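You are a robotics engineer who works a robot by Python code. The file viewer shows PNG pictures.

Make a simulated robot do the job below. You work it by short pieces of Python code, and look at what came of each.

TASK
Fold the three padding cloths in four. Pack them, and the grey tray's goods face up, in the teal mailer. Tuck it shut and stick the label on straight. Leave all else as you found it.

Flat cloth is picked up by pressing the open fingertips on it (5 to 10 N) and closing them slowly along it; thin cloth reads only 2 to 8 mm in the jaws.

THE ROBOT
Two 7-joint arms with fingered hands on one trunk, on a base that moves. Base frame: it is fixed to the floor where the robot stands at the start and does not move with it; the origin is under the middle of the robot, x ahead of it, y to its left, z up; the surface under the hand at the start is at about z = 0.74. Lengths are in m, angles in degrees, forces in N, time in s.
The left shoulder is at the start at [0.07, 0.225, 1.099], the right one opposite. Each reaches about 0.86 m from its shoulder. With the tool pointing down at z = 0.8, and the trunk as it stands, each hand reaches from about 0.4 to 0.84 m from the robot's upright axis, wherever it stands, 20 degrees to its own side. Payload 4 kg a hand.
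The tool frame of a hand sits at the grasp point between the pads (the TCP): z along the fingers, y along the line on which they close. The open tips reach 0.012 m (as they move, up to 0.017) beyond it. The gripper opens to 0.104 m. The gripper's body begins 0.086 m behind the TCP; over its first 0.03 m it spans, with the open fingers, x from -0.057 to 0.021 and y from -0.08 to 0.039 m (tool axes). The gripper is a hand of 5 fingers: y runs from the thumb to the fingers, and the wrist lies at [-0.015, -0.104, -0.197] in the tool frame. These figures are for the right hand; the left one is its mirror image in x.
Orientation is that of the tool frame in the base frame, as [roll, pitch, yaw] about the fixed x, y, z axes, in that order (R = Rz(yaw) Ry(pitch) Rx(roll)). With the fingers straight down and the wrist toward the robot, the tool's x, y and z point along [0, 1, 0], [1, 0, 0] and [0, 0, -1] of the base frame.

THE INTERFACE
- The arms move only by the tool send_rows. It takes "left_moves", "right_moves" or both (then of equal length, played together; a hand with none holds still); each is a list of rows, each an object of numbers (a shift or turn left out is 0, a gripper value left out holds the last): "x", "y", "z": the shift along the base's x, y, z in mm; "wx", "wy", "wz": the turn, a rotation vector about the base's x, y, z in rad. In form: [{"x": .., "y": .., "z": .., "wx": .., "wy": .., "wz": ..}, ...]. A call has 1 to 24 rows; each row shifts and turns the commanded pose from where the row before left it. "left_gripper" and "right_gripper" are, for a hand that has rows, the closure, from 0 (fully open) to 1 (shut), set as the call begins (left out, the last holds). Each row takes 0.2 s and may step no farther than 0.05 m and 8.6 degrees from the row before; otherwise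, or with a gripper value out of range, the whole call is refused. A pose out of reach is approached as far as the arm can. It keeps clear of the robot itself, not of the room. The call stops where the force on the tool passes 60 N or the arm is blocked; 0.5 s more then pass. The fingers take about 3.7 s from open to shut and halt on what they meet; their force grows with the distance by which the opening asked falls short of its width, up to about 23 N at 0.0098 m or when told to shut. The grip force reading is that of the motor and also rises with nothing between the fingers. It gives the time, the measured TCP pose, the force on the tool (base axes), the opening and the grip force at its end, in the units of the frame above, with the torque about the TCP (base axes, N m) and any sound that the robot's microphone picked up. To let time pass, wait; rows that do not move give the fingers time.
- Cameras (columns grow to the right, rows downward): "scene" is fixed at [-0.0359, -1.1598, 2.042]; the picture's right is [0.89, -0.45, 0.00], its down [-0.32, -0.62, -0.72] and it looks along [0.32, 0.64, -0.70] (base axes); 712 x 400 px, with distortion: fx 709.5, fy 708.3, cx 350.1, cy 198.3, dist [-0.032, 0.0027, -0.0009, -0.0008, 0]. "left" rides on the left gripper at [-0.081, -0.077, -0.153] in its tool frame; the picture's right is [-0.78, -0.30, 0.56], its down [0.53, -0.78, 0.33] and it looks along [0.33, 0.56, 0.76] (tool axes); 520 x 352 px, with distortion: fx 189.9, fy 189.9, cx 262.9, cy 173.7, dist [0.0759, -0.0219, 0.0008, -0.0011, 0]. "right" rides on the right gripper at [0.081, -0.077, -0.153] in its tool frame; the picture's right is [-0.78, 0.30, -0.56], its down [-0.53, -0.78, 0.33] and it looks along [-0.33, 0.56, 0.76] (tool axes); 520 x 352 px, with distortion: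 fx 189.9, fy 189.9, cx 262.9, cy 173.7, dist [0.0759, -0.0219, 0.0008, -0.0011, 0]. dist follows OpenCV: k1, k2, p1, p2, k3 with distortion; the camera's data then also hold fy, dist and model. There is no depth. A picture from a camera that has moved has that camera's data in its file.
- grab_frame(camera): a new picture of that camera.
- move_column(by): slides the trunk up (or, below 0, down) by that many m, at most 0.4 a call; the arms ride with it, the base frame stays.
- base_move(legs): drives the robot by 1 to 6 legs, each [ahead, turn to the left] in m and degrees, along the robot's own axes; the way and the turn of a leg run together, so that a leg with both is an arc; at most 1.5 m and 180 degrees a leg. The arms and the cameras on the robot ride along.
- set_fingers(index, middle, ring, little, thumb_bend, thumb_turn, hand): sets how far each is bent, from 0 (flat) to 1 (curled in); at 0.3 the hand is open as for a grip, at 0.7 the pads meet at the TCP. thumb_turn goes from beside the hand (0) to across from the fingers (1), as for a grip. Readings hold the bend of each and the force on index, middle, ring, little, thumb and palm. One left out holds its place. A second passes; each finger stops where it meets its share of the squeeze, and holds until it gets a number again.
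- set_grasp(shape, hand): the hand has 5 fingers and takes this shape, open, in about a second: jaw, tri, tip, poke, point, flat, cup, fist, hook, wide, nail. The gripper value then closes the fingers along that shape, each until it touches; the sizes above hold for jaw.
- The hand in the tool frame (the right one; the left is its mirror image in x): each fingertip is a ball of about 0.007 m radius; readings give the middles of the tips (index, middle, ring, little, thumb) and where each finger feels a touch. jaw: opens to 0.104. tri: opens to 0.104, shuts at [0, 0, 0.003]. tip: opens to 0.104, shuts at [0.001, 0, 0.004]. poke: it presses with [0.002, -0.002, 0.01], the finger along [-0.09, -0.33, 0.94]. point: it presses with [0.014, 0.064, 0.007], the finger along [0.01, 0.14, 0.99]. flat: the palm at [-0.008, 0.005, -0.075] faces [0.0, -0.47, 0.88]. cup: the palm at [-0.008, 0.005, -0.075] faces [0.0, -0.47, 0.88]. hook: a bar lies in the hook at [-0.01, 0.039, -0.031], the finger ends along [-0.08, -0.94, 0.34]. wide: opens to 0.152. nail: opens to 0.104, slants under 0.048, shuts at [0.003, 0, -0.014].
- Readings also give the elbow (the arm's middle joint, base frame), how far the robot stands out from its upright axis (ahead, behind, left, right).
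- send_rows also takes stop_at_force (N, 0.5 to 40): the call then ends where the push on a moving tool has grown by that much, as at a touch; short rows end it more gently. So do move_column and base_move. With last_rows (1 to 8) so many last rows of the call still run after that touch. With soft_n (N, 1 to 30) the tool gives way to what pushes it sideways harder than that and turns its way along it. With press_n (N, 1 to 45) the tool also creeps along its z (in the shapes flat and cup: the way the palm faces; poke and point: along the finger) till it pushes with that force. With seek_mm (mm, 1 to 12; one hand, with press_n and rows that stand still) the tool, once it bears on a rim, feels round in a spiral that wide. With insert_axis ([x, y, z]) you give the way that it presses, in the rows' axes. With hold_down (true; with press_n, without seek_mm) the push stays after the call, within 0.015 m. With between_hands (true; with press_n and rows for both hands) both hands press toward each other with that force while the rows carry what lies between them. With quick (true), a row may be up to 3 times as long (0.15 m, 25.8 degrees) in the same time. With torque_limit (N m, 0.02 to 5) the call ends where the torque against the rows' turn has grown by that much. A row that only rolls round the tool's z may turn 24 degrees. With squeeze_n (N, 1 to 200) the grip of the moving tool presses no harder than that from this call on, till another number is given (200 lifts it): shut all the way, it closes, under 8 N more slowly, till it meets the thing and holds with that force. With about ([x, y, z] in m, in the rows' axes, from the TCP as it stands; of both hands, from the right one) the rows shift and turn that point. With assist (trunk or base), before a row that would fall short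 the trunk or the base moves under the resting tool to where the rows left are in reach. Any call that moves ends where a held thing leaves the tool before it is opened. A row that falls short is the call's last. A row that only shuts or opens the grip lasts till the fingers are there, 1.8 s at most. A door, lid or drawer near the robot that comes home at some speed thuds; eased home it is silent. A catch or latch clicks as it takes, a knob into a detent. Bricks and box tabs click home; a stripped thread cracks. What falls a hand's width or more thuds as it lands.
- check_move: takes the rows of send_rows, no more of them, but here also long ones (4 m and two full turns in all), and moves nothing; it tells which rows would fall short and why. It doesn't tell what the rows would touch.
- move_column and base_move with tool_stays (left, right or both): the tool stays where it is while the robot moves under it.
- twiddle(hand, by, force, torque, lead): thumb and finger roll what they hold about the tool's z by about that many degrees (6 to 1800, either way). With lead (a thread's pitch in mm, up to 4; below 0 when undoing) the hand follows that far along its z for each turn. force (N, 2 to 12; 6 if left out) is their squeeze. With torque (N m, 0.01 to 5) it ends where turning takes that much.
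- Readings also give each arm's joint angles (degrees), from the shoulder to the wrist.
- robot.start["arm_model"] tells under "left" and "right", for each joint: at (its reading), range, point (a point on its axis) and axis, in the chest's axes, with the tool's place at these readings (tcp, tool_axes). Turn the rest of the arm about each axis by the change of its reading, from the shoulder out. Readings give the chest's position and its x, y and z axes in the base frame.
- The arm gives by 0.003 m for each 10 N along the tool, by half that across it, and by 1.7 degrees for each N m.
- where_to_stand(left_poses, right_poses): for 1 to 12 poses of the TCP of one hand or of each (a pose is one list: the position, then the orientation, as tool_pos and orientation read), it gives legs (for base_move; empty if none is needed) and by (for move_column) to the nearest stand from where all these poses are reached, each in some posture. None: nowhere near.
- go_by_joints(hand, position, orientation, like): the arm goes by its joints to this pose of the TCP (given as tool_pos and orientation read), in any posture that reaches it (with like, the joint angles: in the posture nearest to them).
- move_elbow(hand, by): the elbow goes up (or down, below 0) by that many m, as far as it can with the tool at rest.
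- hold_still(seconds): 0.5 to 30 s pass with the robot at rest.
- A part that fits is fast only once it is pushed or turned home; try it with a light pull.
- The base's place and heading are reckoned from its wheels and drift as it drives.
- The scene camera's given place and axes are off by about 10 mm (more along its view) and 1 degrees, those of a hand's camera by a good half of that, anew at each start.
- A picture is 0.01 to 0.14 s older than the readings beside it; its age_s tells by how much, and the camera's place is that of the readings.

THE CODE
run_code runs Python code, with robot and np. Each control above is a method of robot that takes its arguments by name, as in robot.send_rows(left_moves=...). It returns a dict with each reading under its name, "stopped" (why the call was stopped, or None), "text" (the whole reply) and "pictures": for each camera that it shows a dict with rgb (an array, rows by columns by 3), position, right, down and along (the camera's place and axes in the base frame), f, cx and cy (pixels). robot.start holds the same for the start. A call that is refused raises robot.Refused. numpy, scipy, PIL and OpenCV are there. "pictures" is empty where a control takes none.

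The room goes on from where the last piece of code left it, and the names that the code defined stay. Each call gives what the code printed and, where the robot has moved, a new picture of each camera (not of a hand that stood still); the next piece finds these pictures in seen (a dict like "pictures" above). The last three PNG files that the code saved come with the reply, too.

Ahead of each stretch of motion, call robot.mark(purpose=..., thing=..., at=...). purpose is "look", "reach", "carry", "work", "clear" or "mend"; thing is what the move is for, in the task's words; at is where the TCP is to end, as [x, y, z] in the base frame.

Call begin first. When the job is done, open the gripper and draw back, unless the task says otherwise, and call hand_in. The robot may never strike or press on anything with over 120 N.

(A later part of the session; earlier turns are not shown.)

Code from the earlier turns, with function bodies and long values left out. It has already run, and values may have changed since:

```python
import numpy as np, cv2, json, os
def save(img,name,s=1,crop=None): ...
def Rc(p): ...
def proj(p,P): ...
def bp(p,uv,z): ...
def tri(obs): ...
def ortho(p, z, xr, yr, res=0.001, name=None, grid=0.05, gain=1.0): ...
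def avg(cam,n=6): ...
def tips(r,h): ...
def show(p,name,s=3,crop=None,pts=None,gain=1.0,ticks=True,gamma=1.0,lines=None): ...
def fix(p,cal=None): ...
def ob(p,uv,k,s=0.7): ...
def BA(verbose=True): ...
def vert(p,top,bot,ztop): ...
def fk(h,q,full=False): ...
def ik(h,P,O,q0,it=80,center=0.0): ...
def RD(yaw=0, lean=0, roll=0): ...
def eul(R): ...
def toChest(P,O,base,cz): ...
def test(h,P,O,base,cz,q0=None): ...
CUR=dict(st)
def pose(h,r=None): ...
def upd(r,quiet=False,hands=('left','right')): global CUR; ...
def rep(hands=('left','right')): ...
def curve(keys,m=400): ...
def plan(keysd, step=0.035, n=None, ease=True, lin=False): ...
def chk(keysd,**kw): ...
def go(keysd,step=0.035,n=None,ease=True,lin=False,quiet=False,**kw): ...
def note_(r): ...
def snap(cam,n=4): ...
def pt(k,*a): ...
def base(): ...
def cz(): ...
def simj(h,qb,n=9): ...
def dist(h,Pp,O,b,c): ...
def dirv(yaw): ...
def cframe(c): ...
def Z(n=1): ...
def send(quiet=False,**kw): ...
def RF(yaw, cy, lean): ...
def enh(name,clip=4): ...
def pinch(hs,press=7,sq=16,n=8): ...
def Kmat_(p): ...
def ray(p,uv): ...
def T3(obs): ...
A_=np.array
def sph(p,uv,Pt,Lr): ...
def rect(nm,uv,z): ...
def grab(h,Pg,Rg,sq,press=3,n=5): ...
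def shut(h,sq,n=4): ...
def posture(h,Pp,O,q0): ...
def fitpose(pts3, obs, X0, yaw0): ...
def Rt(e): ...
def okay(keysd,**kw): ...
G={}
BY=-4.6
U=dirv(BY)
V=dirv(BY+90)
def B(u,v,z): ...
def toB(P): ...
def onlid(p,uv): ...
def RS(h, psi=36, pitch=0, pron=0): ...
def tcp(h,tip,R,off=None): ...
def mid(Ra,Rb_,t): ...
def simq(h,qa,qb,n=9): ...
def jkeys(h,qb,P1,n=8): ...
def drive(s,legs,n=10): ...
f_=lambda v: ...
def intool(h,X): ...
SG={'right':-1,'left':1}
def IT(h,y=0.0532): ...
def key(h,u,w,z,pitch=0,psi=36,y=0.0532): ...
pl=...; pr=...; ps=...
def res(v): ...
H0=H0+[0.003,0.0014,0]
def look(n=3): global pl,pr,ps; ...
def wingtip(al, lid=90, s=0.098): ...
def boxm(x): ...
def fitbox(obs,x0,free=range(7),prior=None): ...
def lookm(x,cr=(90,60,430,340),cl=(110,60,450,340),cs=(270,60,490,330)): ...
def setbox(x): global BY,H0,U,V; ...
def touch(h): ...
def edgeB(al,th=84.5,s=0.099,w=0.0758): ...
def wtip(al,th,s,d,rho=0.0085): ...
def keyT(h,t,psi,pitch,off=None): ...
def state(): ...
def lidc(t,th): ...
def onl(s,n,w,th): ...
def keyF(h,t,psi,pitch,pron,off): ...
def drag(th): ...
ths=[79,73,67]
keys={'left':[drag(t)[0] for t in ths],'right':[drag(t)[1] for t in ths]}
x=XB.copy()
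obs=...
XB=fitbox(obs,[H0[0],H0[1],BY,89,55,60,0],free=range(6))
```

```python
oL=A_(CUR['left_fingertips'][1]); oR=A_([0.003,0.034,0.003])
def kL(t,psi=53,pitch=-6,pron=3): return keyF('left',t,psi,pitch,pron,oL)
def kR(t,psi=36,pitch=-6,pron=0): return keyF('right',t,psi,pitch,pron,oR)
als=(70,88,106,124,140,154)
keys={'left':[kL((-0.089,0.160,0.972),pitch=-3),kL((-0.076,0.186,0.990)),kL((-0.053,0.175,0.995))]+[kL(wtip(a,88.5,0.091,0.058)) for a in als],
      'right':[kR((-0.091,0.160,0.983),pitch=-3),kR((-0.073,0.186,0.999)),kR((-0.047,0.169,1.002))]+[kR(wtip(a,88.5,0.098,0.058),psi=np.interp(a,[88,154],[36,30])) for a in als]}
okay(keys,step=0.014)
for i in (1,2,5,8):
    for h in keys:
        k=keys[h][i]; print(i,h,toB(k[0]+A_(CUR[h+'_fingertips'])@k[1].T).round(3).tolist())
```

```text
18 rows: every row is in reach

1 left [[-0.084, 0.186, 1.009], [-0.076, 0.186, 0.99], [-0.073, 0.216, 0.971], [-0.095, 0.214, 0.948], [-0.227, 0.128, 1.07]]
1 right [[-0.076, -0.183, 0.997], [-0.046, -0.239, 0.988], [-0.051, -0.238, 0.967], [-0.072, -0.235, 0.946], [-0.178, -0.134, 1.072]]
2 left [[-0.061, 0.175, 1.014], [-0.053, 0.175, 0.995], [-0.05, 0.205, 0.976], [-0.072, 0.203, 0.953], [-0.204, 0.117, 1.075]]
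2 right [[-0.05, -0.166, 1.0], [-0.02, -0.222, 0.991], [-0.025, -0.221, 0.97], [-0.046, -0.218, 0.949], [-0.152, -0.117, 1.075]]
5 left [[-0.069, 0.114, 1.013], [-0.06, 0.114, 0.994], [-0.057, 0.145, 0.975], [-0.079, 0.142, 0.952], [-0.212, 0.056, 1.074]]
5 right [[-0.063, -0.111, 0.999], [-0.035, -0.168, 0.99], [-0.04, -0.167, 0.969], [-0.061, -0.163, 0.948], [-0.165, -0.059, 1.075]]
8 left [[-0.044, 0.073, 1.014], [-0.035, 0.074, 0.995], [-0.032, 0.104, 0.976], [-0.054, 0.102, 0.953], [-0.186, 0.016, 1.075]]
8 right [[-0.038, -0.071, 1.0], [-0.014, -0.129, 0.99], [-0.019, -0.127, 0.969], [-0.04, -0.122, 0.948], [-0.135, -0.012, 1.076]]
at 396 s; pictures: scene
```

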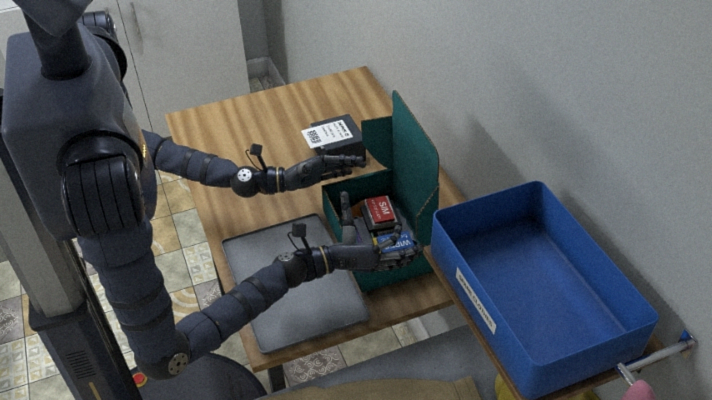

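```python
k1={h:keys[h][:3] for h in keys}; k2={h:keys[h][3:] for h in keys}
robot.mark(purpose='mend',thing='teal mailer lid wings',at=[float(v) for v in k1['right'][-1][0]])
r=go(k1,step=0.022,quiet=True); state()
if not r['stopped'] and max(CUR['left_finger forces']+CUR['right_finger forces'])<1.5:
    robot.mark(purpose='work',thing='teal mailer lid wings',at=[float(v) for v in k2['right'][-1][0]])
    r=go(k2,step=0.011); state()
look(1)
```

```text
left touch [None, [-0.051, 0.1673, 0.9962], None, None, None] tip [-0.0609  0.1751  1.0132] bend [0.18, 0.19, 0.0, 0.0, 0.08, 0.36] ff [0.0, 0.0, 0.1, 0.0, 0.1, 0.0] off [-0.0079, 0.0734, -0.0052]
right touch [[-0.0446, -0.1644, 1.0014], None, None, None, None] tip [-0.0501 -0.1666  0.9995] bend [0.52, 0.1, 0.1, 0.1, 0.02, 0.35] ff [0.1, 0.0, 0.0, 0.0, 0.1, 0.1] off [0.0009, 0.0302, 0.0023]
t 401.3 stopped None base [-0.0815, -0.1032, -7.9] cz 1.3296 {}
  left [0.4871, -0.1557, 0.9972] [79.2, 83.1, 20.0] F [-3.3, 2.4, 1.6] w 0.1485 gf 0.8 ff [0.1, 1.5, 0.0, 0.1, 0.0, 0.1] q [4.4, 14.3, -36.5, 90.4, 80.4, 23.5, 18.9] el [0.074, 0.17, 1.009]
  right [0.5217, -0.2324, 0.9976] [33.5, -84.0, 169.9] F [-0.6, -2.1, -2.9] w 0.1232 gf 0.2 ff [1.2, 0.0, 0.0, 0.0, 0.0, 0.1] q [8.2, 0.9, -33.6, 78.9, 80.0, 39.5, 15.3] el [0.022, -0.342, 1.005]
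  >> left_touch: [-, [0.0139, 0.086, 0.0043], -, -, -] | right_touch: [[-0.0037, 0.0327, 0.0109], -, -, -, -] | left joints allow a turn about the tool's z of: [240.0, -10.0] | right joints allow a turn about the tool's z of: [60.0, -360.0]
left touch [None, [-0.0263, 0.0759, 0.9936], None, None, None] tip [-0.0447  0.0709  1.0134] bend [0.21, 0.18, 0.0, 0.0, 0.08, 0.36] ff [0.1, 1.5, 0.0, 0.1, 0.0, 0.1] off [-0.008, 0.0708, -0.0025]
right touch [[-0.029, -0.0685, 0.9968], None, None, None, None] tip [-0.0359 -0.0708  1.0011] bend [0.52, 0.1, 0.1, 0.1, 0.02, 0.35] ff [1.2, 0.0, 0.0, 0.0, 0.0, 0.1] off [0.0013, 0.0315, 0.0042]
at 402 s; pictures: scene, right, left, a.png, b.png, s.png
```

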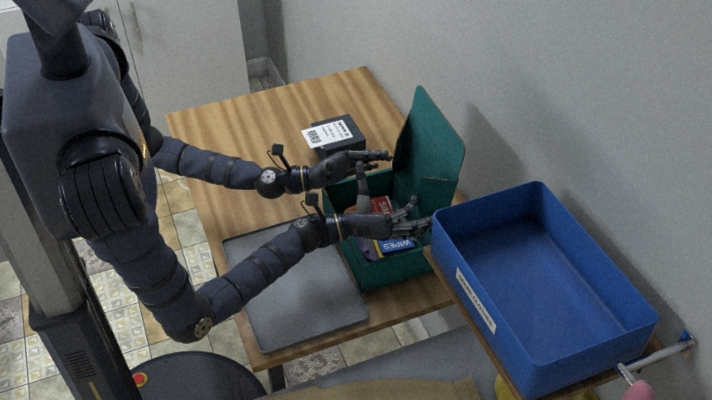

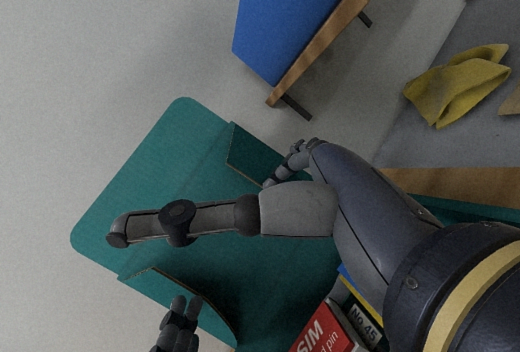

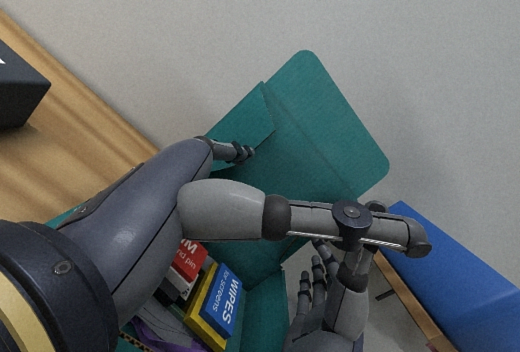

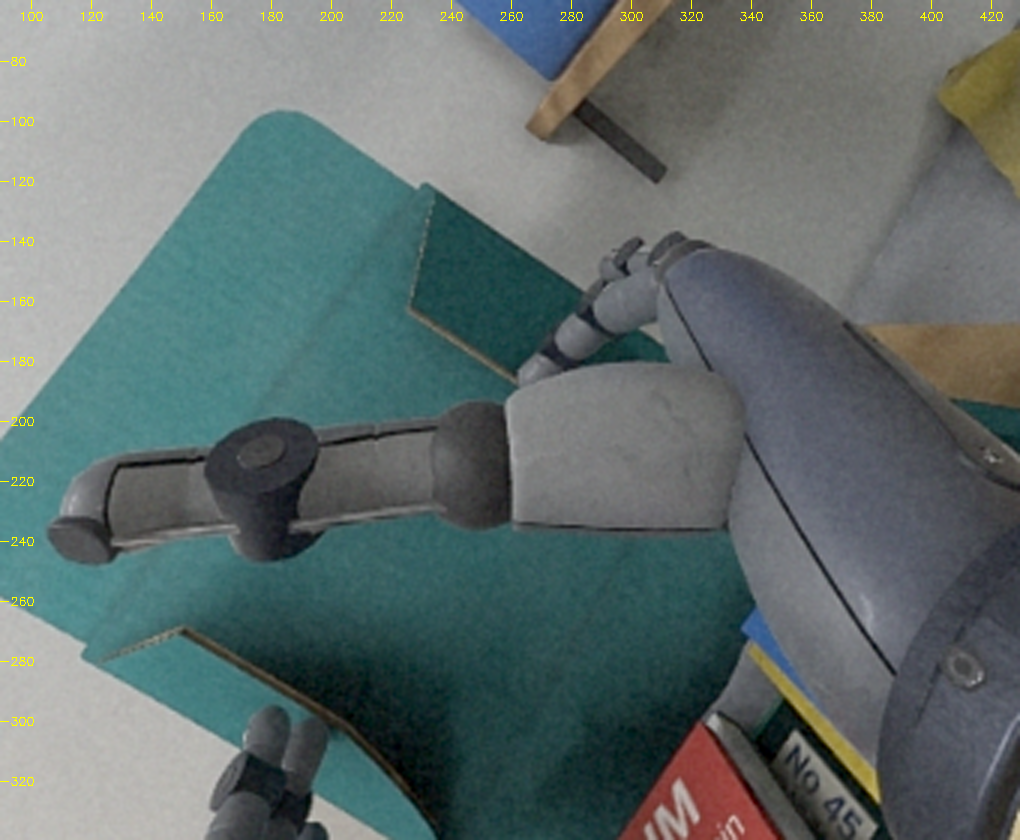

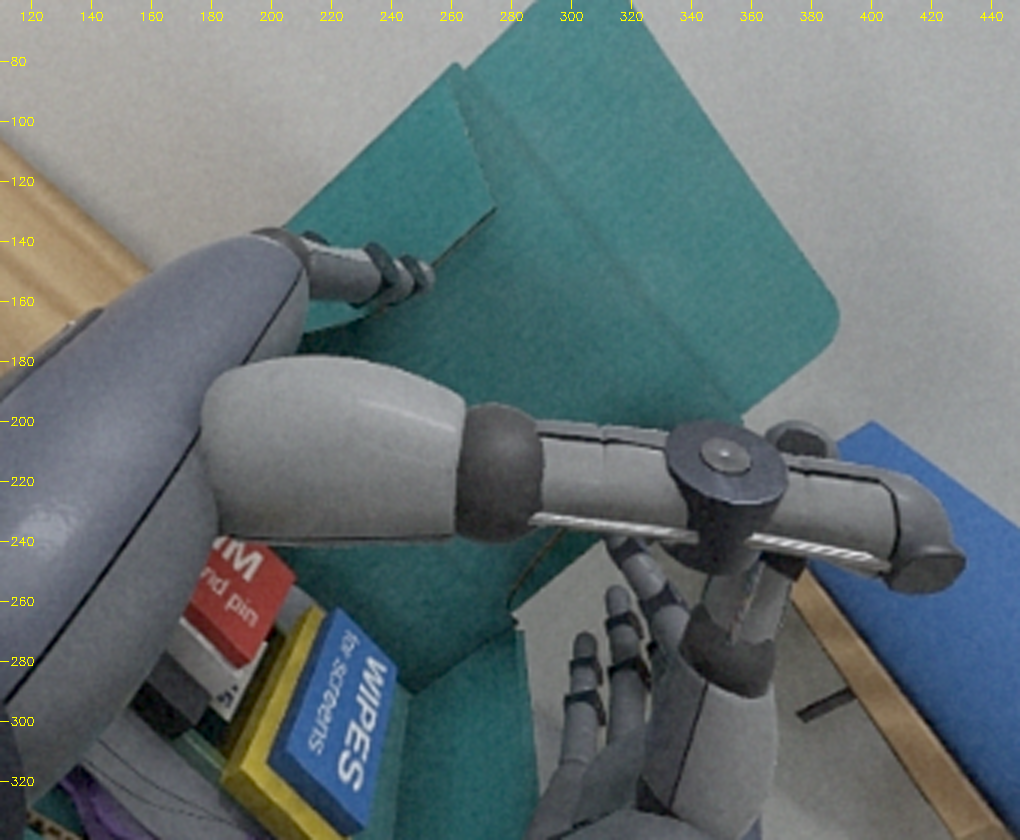

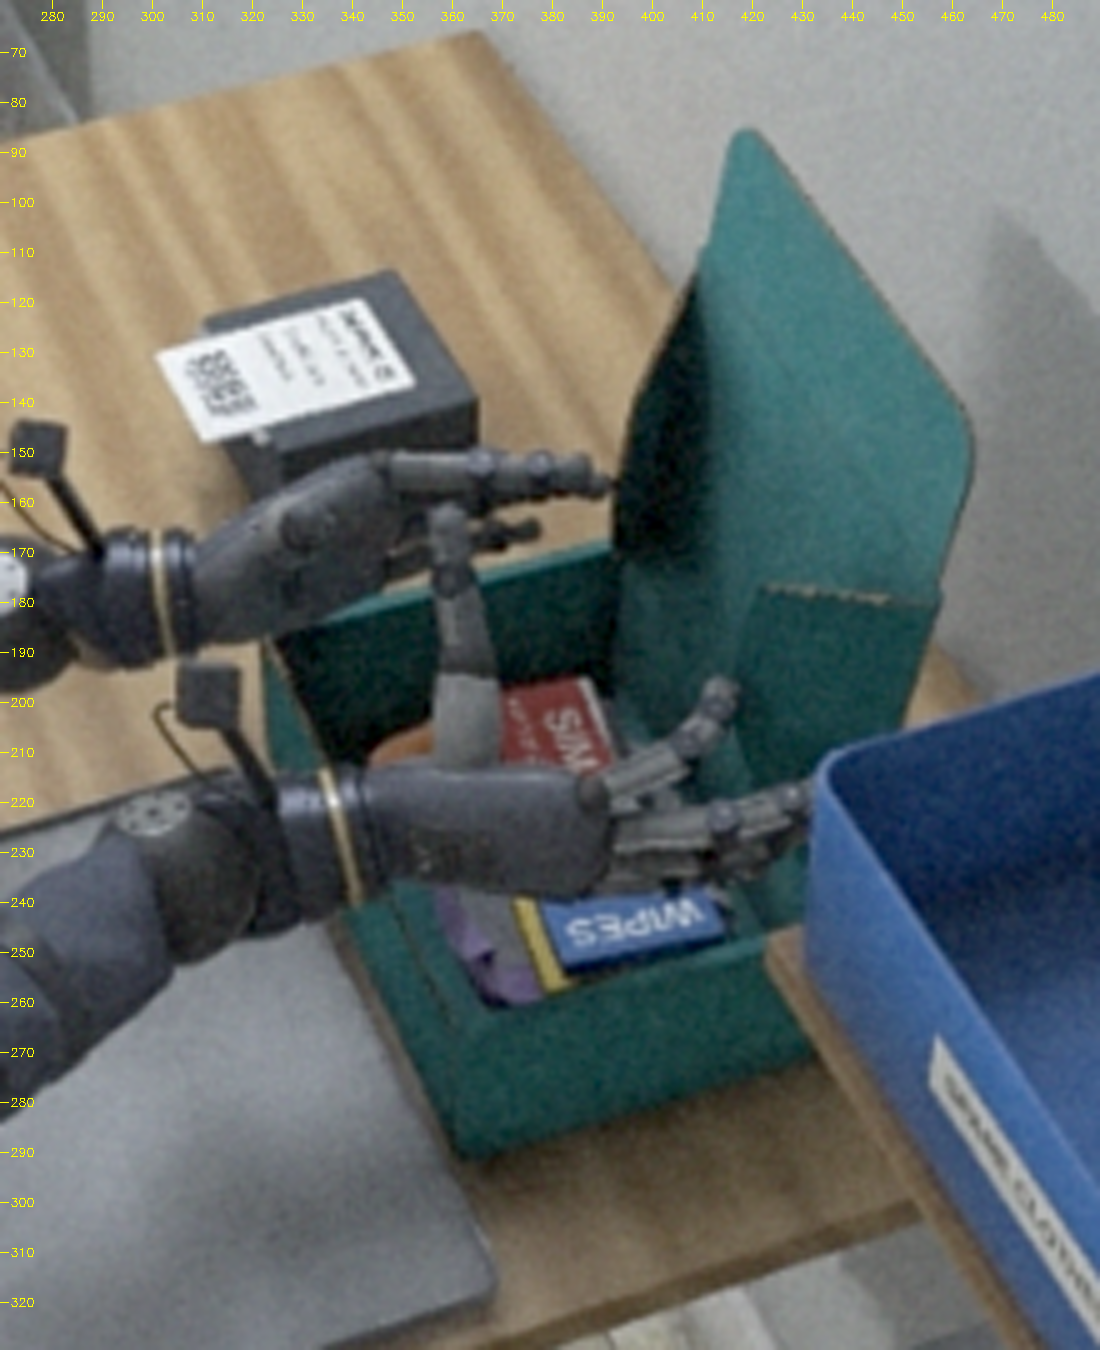

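```python
obs=[(pr,'Rt',(226.5,163)),(pr,'Rc',(231,120.5)),(pr,'Lc',(116.5,278.5)),(pr,'Lt',(150,269)),(pr,'Lk',(204,300)),
     (pl,'Lt',(274.5,129)),(pl,'Lc',(261.5,80.5)),(pl,'Rh',(280.5,266)),
     (ps,'Lc',(409.5,109)),(ps,'FL',(321.5,185.5)),(ps,'Rt',(423,177)),(ps,'Rc',(457.5,177)),(ps,'FRb',(363.5,292))]
XB=fitbox(obs,[H0[0],H0[1],BY,103,130,130,0],free=range(6)); setbox(XB); lookm(XB)
for h,i in(('left',1),('right',0)):
    t=toB(tips(CUR,h))[i]; s_,n_=lidc(t,XB[3]); w_=abs(t[1])-0.122; print(h,t,'s',s_,'n',n_,'d',np.hypot(n_,w_),'al',np.degrees(np.arctan2(n_,w_)+0.0085/np.hypot(n_,w_)))
```

```text
fit [ 0.5854 -0.1931] [ -6.3 100.8 138.2 136.7   0. ] res [-0.   0.4  0.5  1.6  1.2  0.7  2.   0.6  1.2  2.3  1.6  1.1  0.3 -0.
 -0.5 -0.9  1.1  0.2  1.  -0.2 -1.9 -0.4  1.8  1.1 -0.4 -0.1]
left [-0.0381  0.0767  0.9969] s 0.08311328489872964 n 0.054675422937025334 d 0.07100346381228591 al 136.50164497710003
right [-0.04   -0.0714  1.0011] s 0.08688191103600662 n 0.05733012763575053 d 0.07646635557375182 al 137.80086362137774
at 402 s; pictures: a.png, b.png, s.png
```

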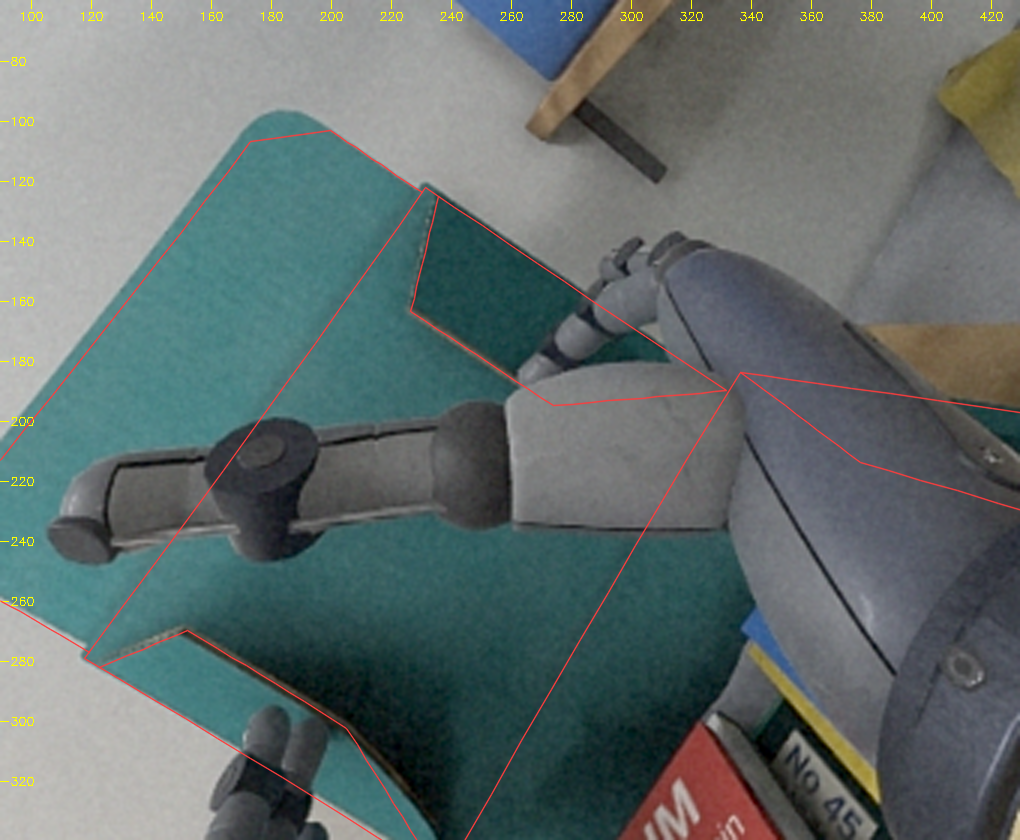

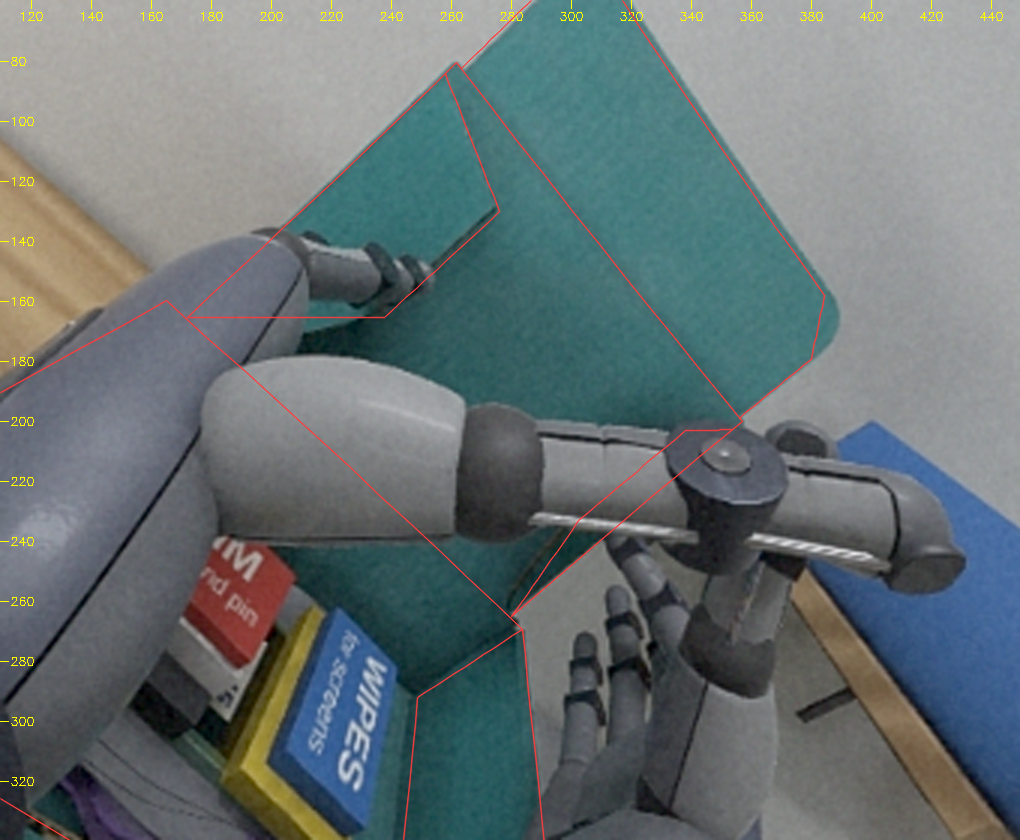

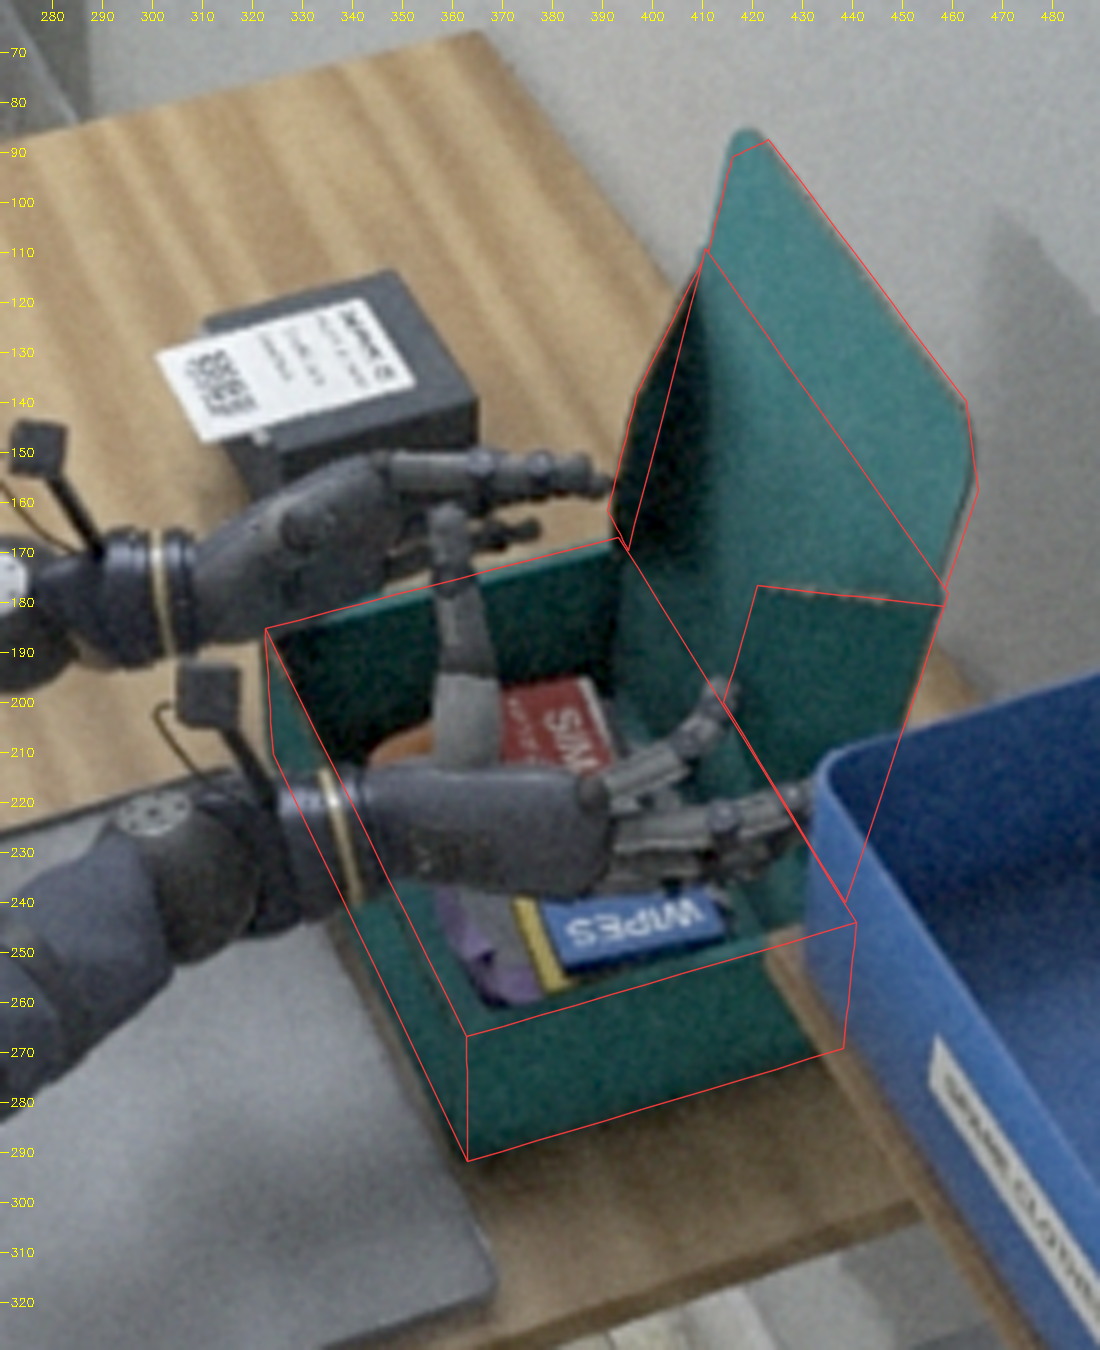

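```python
r=robot.hold_still(seconds=6.0); upd(r,True); state()
setbox(A_([0.5825,-0.1932,-6.5]))
oR=A_(CUR['right_fingertips'][0]); oL=A_(CUR['left_fingertips'][1])
seq=((120,94,0.066),(102,90,0.061),(84,88.5,0.060))
keys={'left':[kL(wtip(a,t,0.089,d)) for a,t,d in seq],'right':[kR(wtip(a,t,0.095,d),psi=p) for (a,t,d),p in zip(seq,(32,34,36))]}
if okay(keys,step=0.014):
    robot.mark(purpose='clear',thing='teal mailer lid wings',at=[float(v) for v in keys['right'][-1][0]])
    r=go(keys,step=0.014); state()
look(1)
```

```text
left touch [None, None, [-0.0323, 0.0915, 0.9766], None, None] tip [-0.0473  0.0726  1.0137] bend [0.2, 0.21, 0.06, 0.0, 0.08, 0.36] ff [0.0, 0.0, 1.3, 0.0, 0.0, 0.1] off [-0.008, 0.0729, -0.0042]
right touch [None, None, None, [-0.0446, -0.1173, 0.9501], None] tip [-0.0426 -0.07    1.0005] bend [0.53, 0.1, 0.11, 0.07, 0.02, 0.35] ff [0.0, 0.0, 0.0, 0.7, 0.1, 0.0] off [0.0014, 0.0291, 0.0024]
7 rows: every row is in reach

t 411.8 stopped None base [-0.0814, -0.1032, -7.9] cz 1.3296 {}
  left [0.4703, -0.0883, 0.9958] [79.1, 83.2, 19.7] F [-0.9, 0.8, 1.0] w 0.1507 gf 0.0 ff [0.0, 0.0, 0.0, 0.0, 0.0, 0.0] q [-0.5, 24.9, -34.9, 96.9, 78.4, 24.2, 27.6] el [0.056, 0.232, 1.025]
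  right [0.4899, -0.2988, 0.995] [37.1, -83.9, 172.4] F [0.2, -0.3, -1.7] w 0.1216 gf 0.0 ff [0.0, 0.0, 0.0, 0.1, 0.0, 0.0] q [3.3, 14.2, -31.3, 88.3, 81.5, 31.5, 22.4] el [-0.017, -0.414, 1.009]
  >> left joints allow a turn about the tool's z of: [240.0, -10.0] | right joints allow a turn about the tool's z of: [50.0, -240.0]
left touch [None, None, [-0.0541, 0.157, 0.975], None, None] tip [-0.0694  0.1396  1.0121] bend [0.19, 0.21, 0.0, 0.0, 0.08, 0.36] ff [0.0, 0.0, 0.0, 0.0, 0.0, 0.0] off [-0.0079, 0.0734, -0.0055]
right touch [None, None, None, [-0.0579, -0.1851, 0.9483], None] tip [-0.0613 -0.1375  0.9985] bend [0.53, 0.1, 0.11, 0.11, 0.02, 0.35] ff [0.0, 0.0, 0.0, 0.1, 0.0, 0.0] off [0.0014, 0.0291, 0.0024]
at 412 s; pictures: scene, right, left, a.png, b.png, s.png
```

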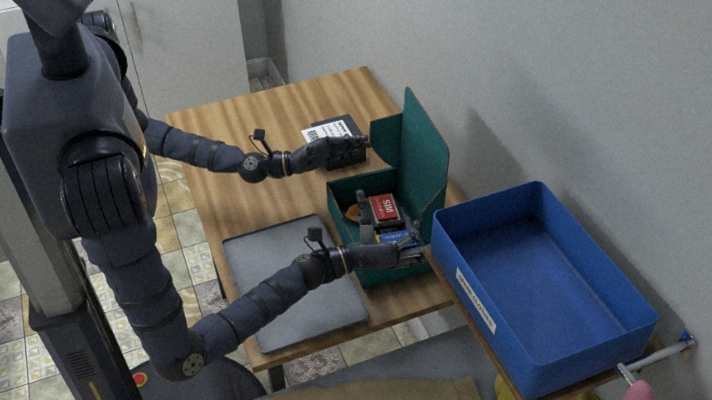

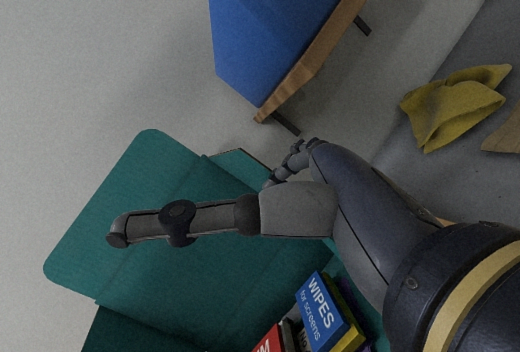

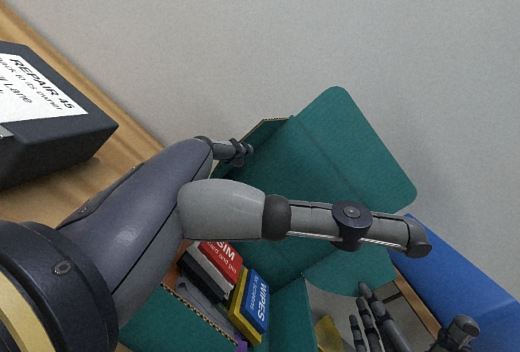

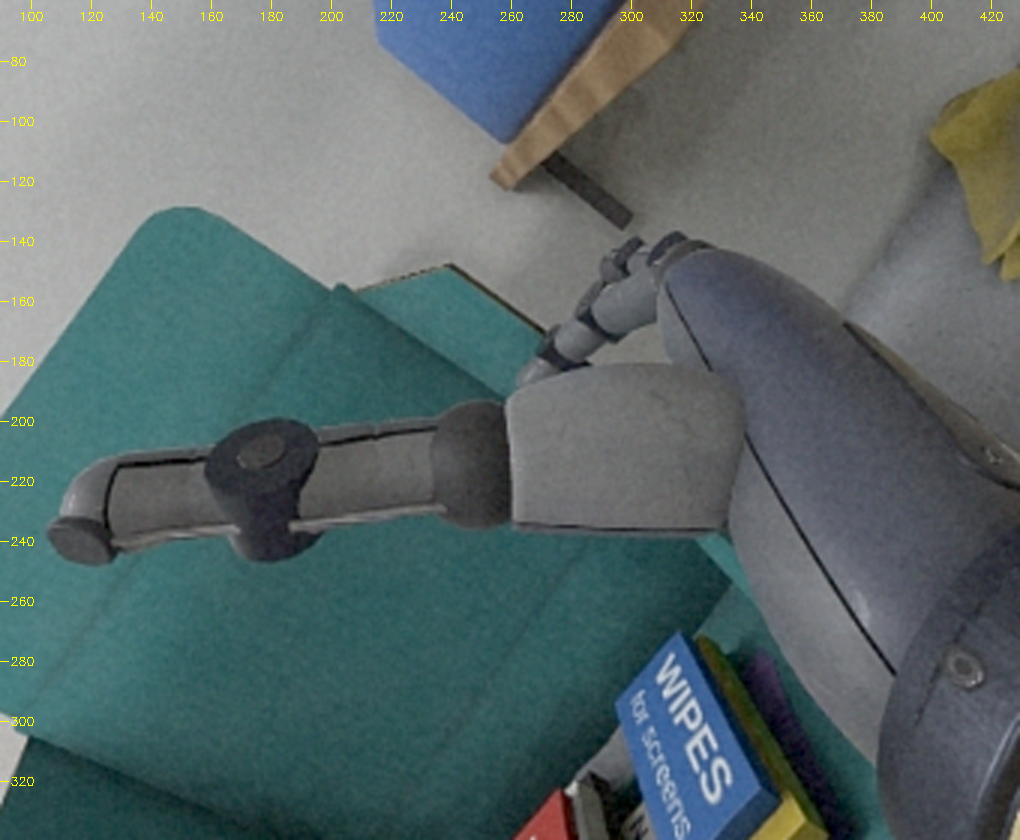

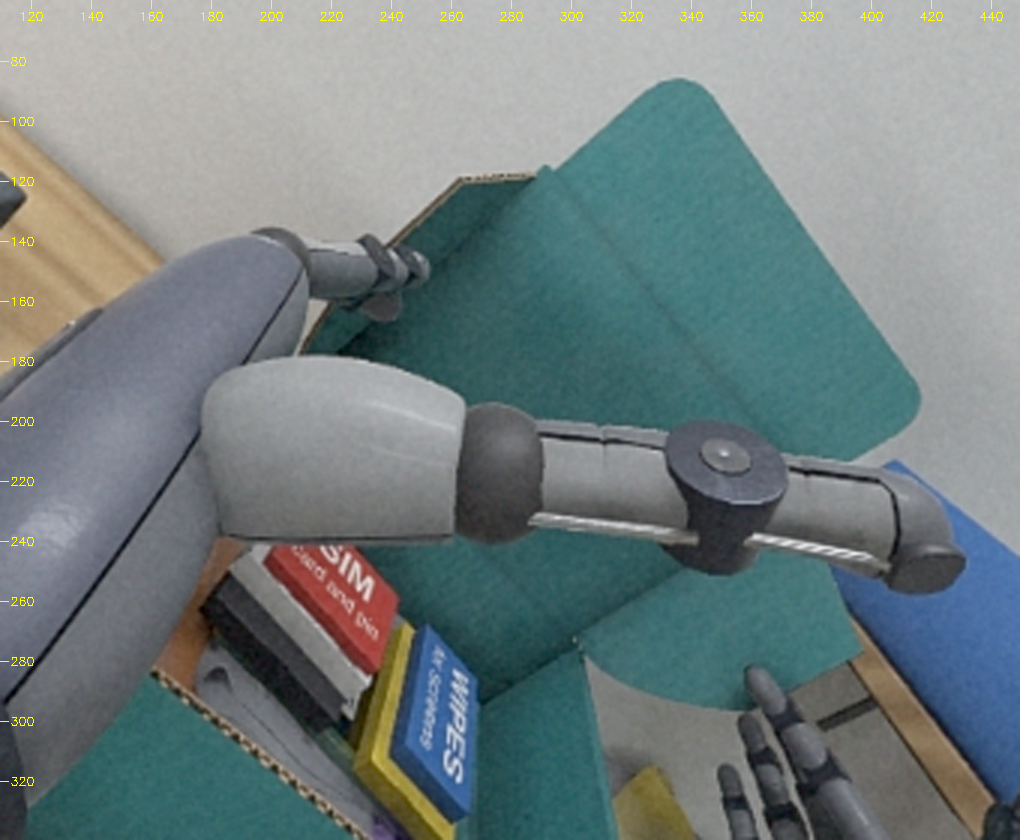

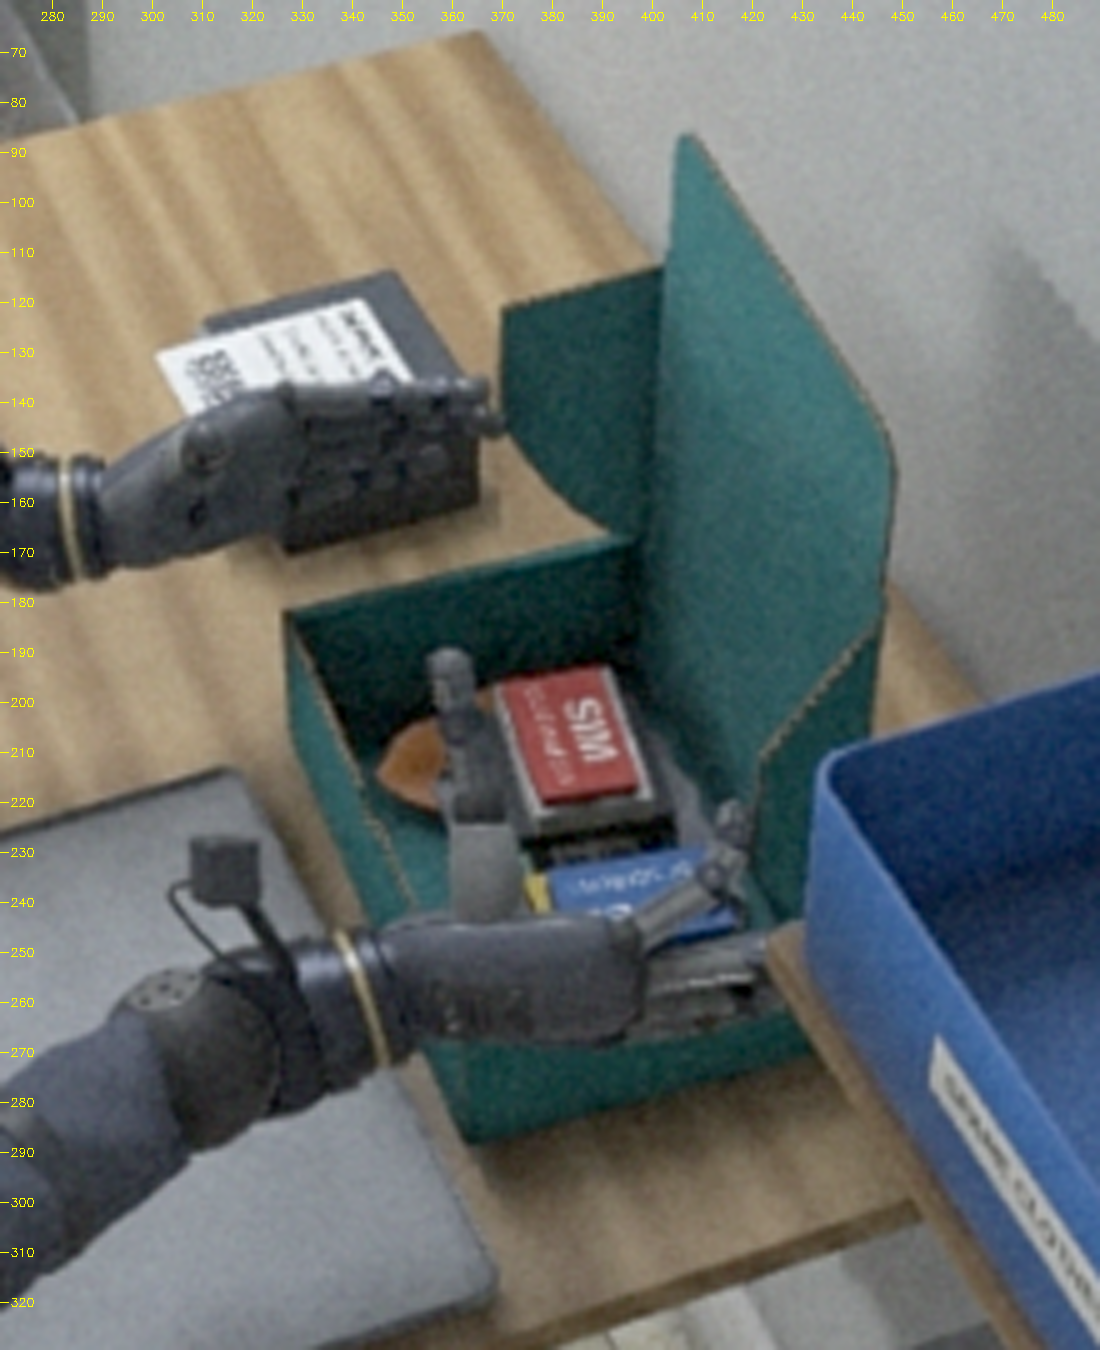

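```python
obs=[(pr,'Rt',(240,147.5)),(pr,'Rc',(203,154)),(pr,'Lc',(94,303)),
     (pl,'Lt',(263,119)),(pl,'Lc',(291.5,114.5)),(pl,'Rh',(302,273)),(pl,'Rt',(397,277)),
     (ps,'Lt',(369.7,121.5)),(ps,'Lr',(402,113)),(ps,'FL',(326,181.5)),(ps,'Rt',(421.5,213)),(ps,'Rc',(446,181)),(ps,'FRb',(364.5,288.5))]
XB=fitbox(obs,[H0[0],H0[1],BY,92,66,66,0],free=range(6)); setbox(XB); lookm(XB)
for h in('left','right'): print(h,toB(tips(CUR,h)).tolist())
print(toB(A_([G['shelf_bot']])))
```

```text
fit [ 0.5926 -0.1927] [-8.1 91.4 70.  61.6  0. ] res [ 1.4  1.2  0.3  0.7  0.6  0.5 -0.4  0.5  1.   0.2 -1.6 -0.4  1.   1.3
 -0.9 -0.4  1.1 -0.9  0.2  0.7  0.8 -1.6  1.7 -1.3 -1.3  0.6]
left [[-0.0833, 0.1356, 1.0121], [-0.0748, 0.1322, 0.993], [-0.0715, 0.1676, 0.9734], [-0.0943, 0.1636, 0.9511], [-0.2246, 0.0741, 1.0727]]
right [[-0.0673, -0.1412, 0.9985], [-0.0352, -0.1972, 0.9895], [-0.0426, -0.1962, 0.9685], [-0.063, -0.1929, 0.9473], [-0.171, -0.0954, 1.0735]]
[[-0.099  -0.247   1.0322]]
at 412 s; pictures: a.png, b.png, s.png
```

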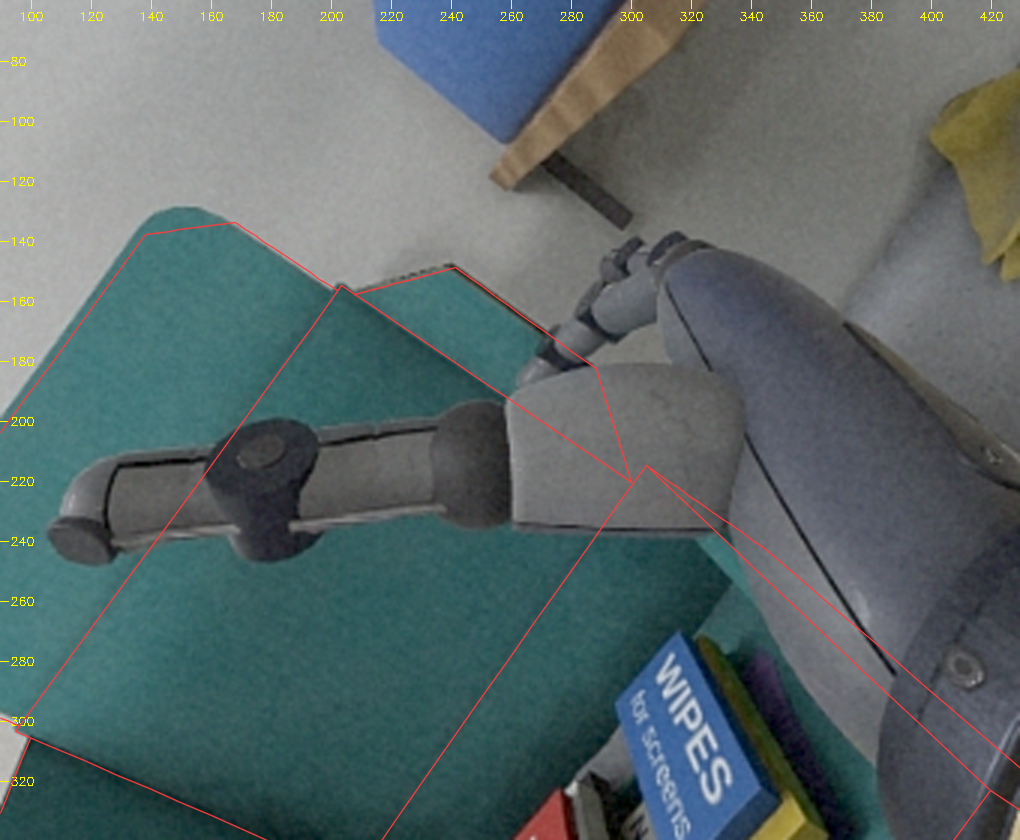

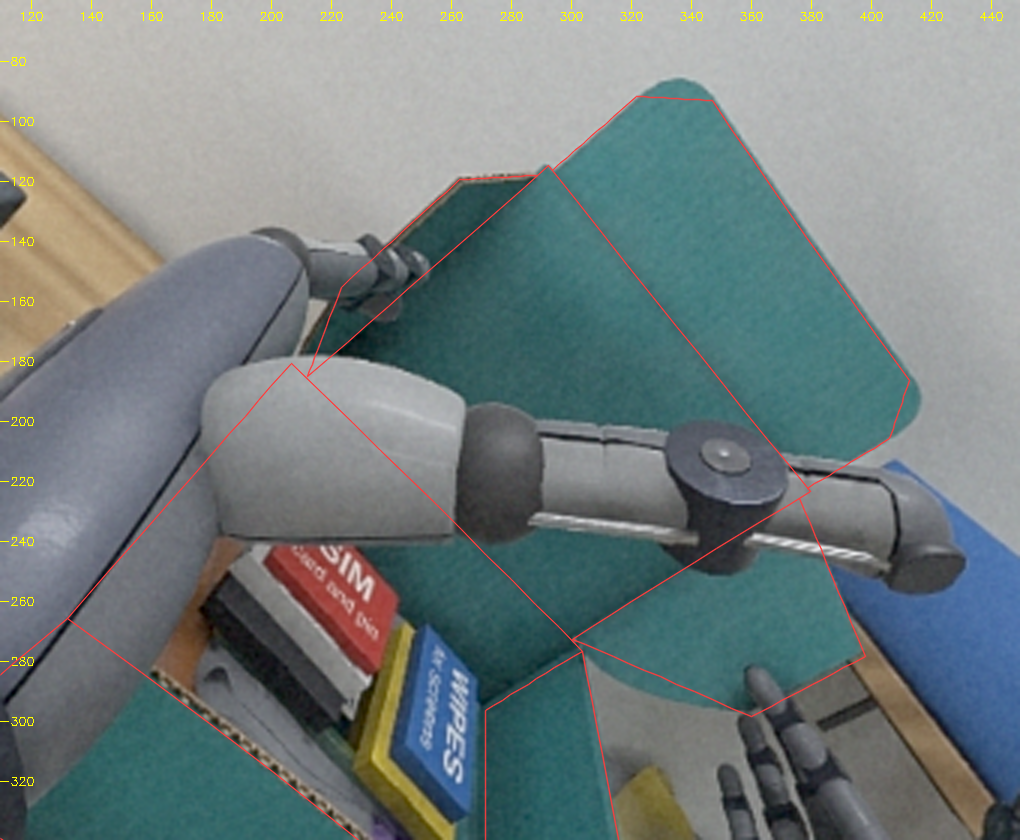

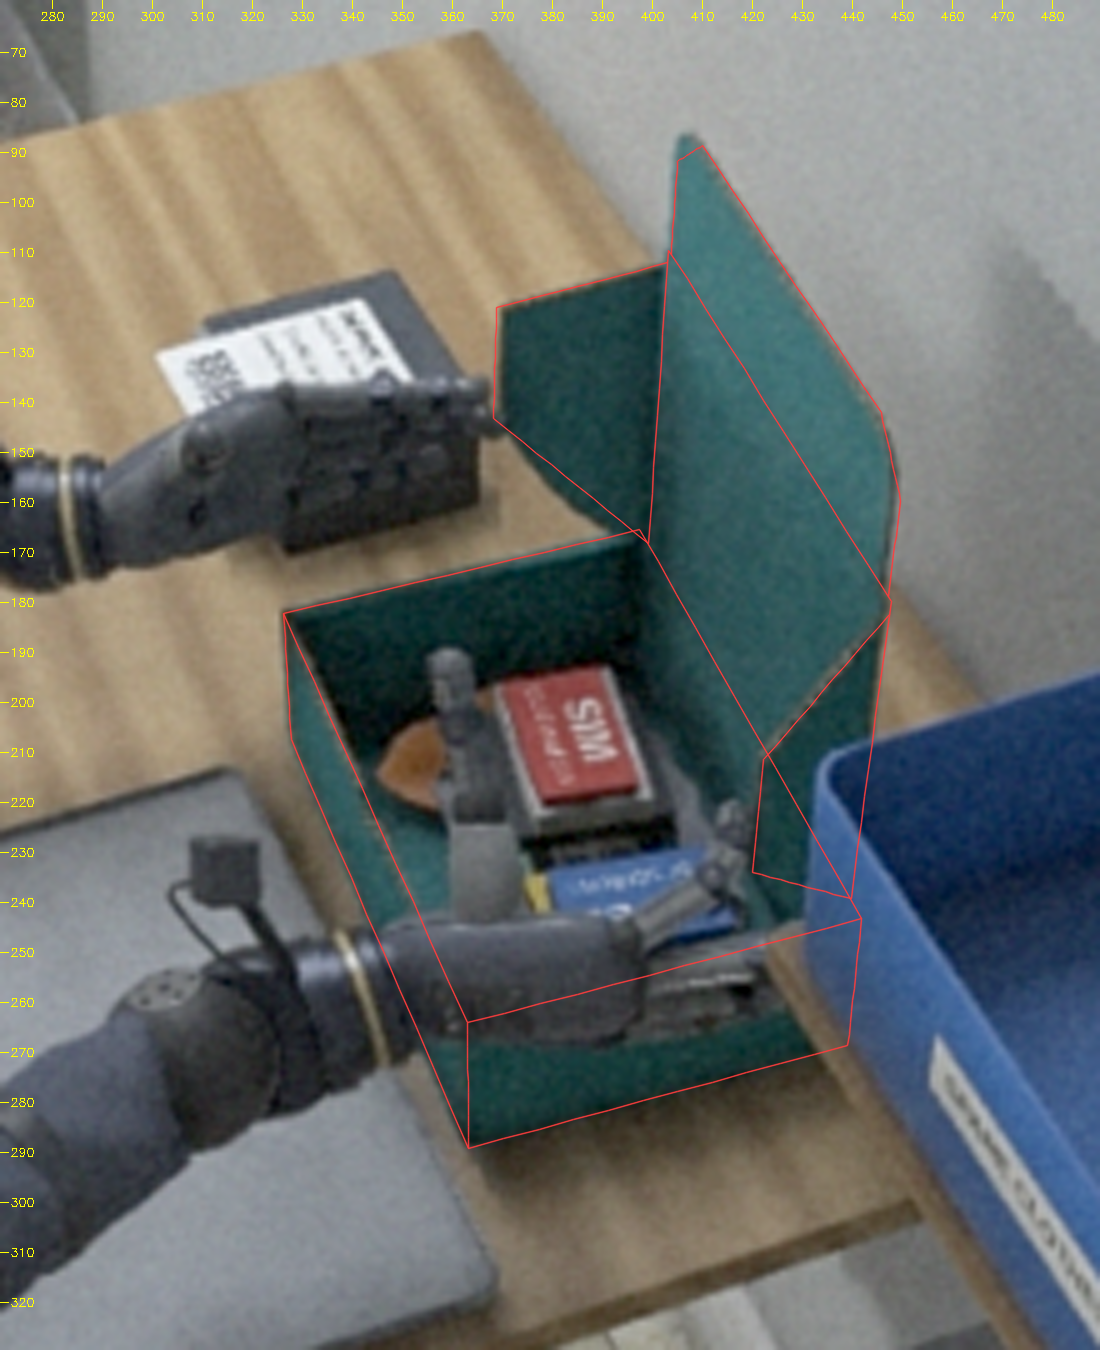

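```python
keys={}
for h,du,dw,dz in(('left',-0.022,0.050,0.005),('right',-0.028,0.050,-0.020)):
    P,R=pose(h); R2=RS(h,50,0)
    keys[h]=[(P+0.7*du*U+SG[h]*0.15*dw*V,mid(R,R2,0.25)),(P+du*U+SG[h]*dw*V+A_([0,0,dz]),R2)]
    k=keys[h][-1]; print(h,toB(k[0]+A_(CUR[h+'_fingertips'])@k[1].T).round(3).tolist())
if okay(keys,step=0.025):
    robot.mark(purpose='mend',thing='teal mailer lid wings',at=[float(v) for v in keys['right'][-1][0]])
    r=go(keys,step=0.025)
    for h in('right','left'):
        r=robot.set_grasp(shape='hook',hand=h); upd(r,True)
    for h in('left','right'): print(h,CUR[h+'_fingertips'],CUR[h+'_bend'],CUR[h+'_finger forces'],toB(tips(CUR,h)).round(3).tolist())
look(1)
```

```text
left [[-0.105, 0.187, 1.009], [-0.099, 0.183, 0.989], [-0.098, 0.217, 0.967], [-0.123, 0.212, 0.948], [-0.238, 0.127, 1.087]]
right [[-0.091, -0.186, 0.976], [-0.049, -0.235, 0.964], [-0.058, -0.236, 0.944], [-0.081, -0.237, 0.925], [-0.194, -0.162, 1.062]]
5 rows: every row is in reach

t 413.3 stopped None base [-0.0814, -0.1032, -7.9] cz 1.3298 {}
  left [0.4554, -0.0364, 1.0017] [-0.8, 89.9, -58.9] F [-1.7, -0.4, 1.1] w 0.1507 gf 0.0 ff [0.0, 0.1, 0.0, 0.0, 0.1, 0.0] q [-8.6, 29.3, -26.6, 105.4, 92.7, 18.9, 20.0] el [0.02, 0.263, 1.038]
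  right [0.4553, -0.3441, 0.9751] [-45.6, -89.7, -92.4] F [0.8, -0.1, -1.7] w 0.1216 gf 0.1 ff [0.0, 0.0, 0.1, 0.1, 0.0, 0.0] q [1.2, 31.1, -32.6, 93.4, 82.8, 20.7, 36.4] el [-0.043, -0.501, 1.042]
  >> left joints allow a turn about the tool's z of: [0.0, 0.0] | right joints allow a turn about the tool's z of: [0.0, -260.0]
left [[-0.0078, 0.0334, -0.0149], [0.0095, 0.0397, -0.0103], [0.0283, 0.0338, -0.0137], [0.0466, 0.0265, -0.0279], [-0.0493, 0.0494, -0.0423]] [0.57, 0.51, 0.54, 0.61, 0.74, 0.16] [0.0, 0.1, 0.1, 0.0, 0.0, 0.1] [[-0.142, 0.168, 1.009], [-0.134, 0.169, 0.992], [-0.141, 0.168, 0.973], [-0.156, 0.174, 0.955], [-0.147, 0.2, 1.051]]
right [[0.0087, 0.0335, -0.0153], [-0.0097, 0.0365, -0.0089], [-0.0279, 0.0316, -0.0157], [-0.0473, 0.0226, -0.0301], [0.0486, 0.0477, -0.0411]] [0.59, 0.53, 0.58, 0.67, 0.75, 0.14] [0.1, 0.0, 0.0, 0.1, 0.0, 0.1] [[-0.099, -0.202, 0.983], [-0.092, -0.199, 0.965], [-0.1, -0.201, 0.947], [-0.116, -0.206, 0.927], [-0.104, -0.231, 1.023]]
at 416 s; pictures: scene, right, left, a.png, b.png, s.png
```

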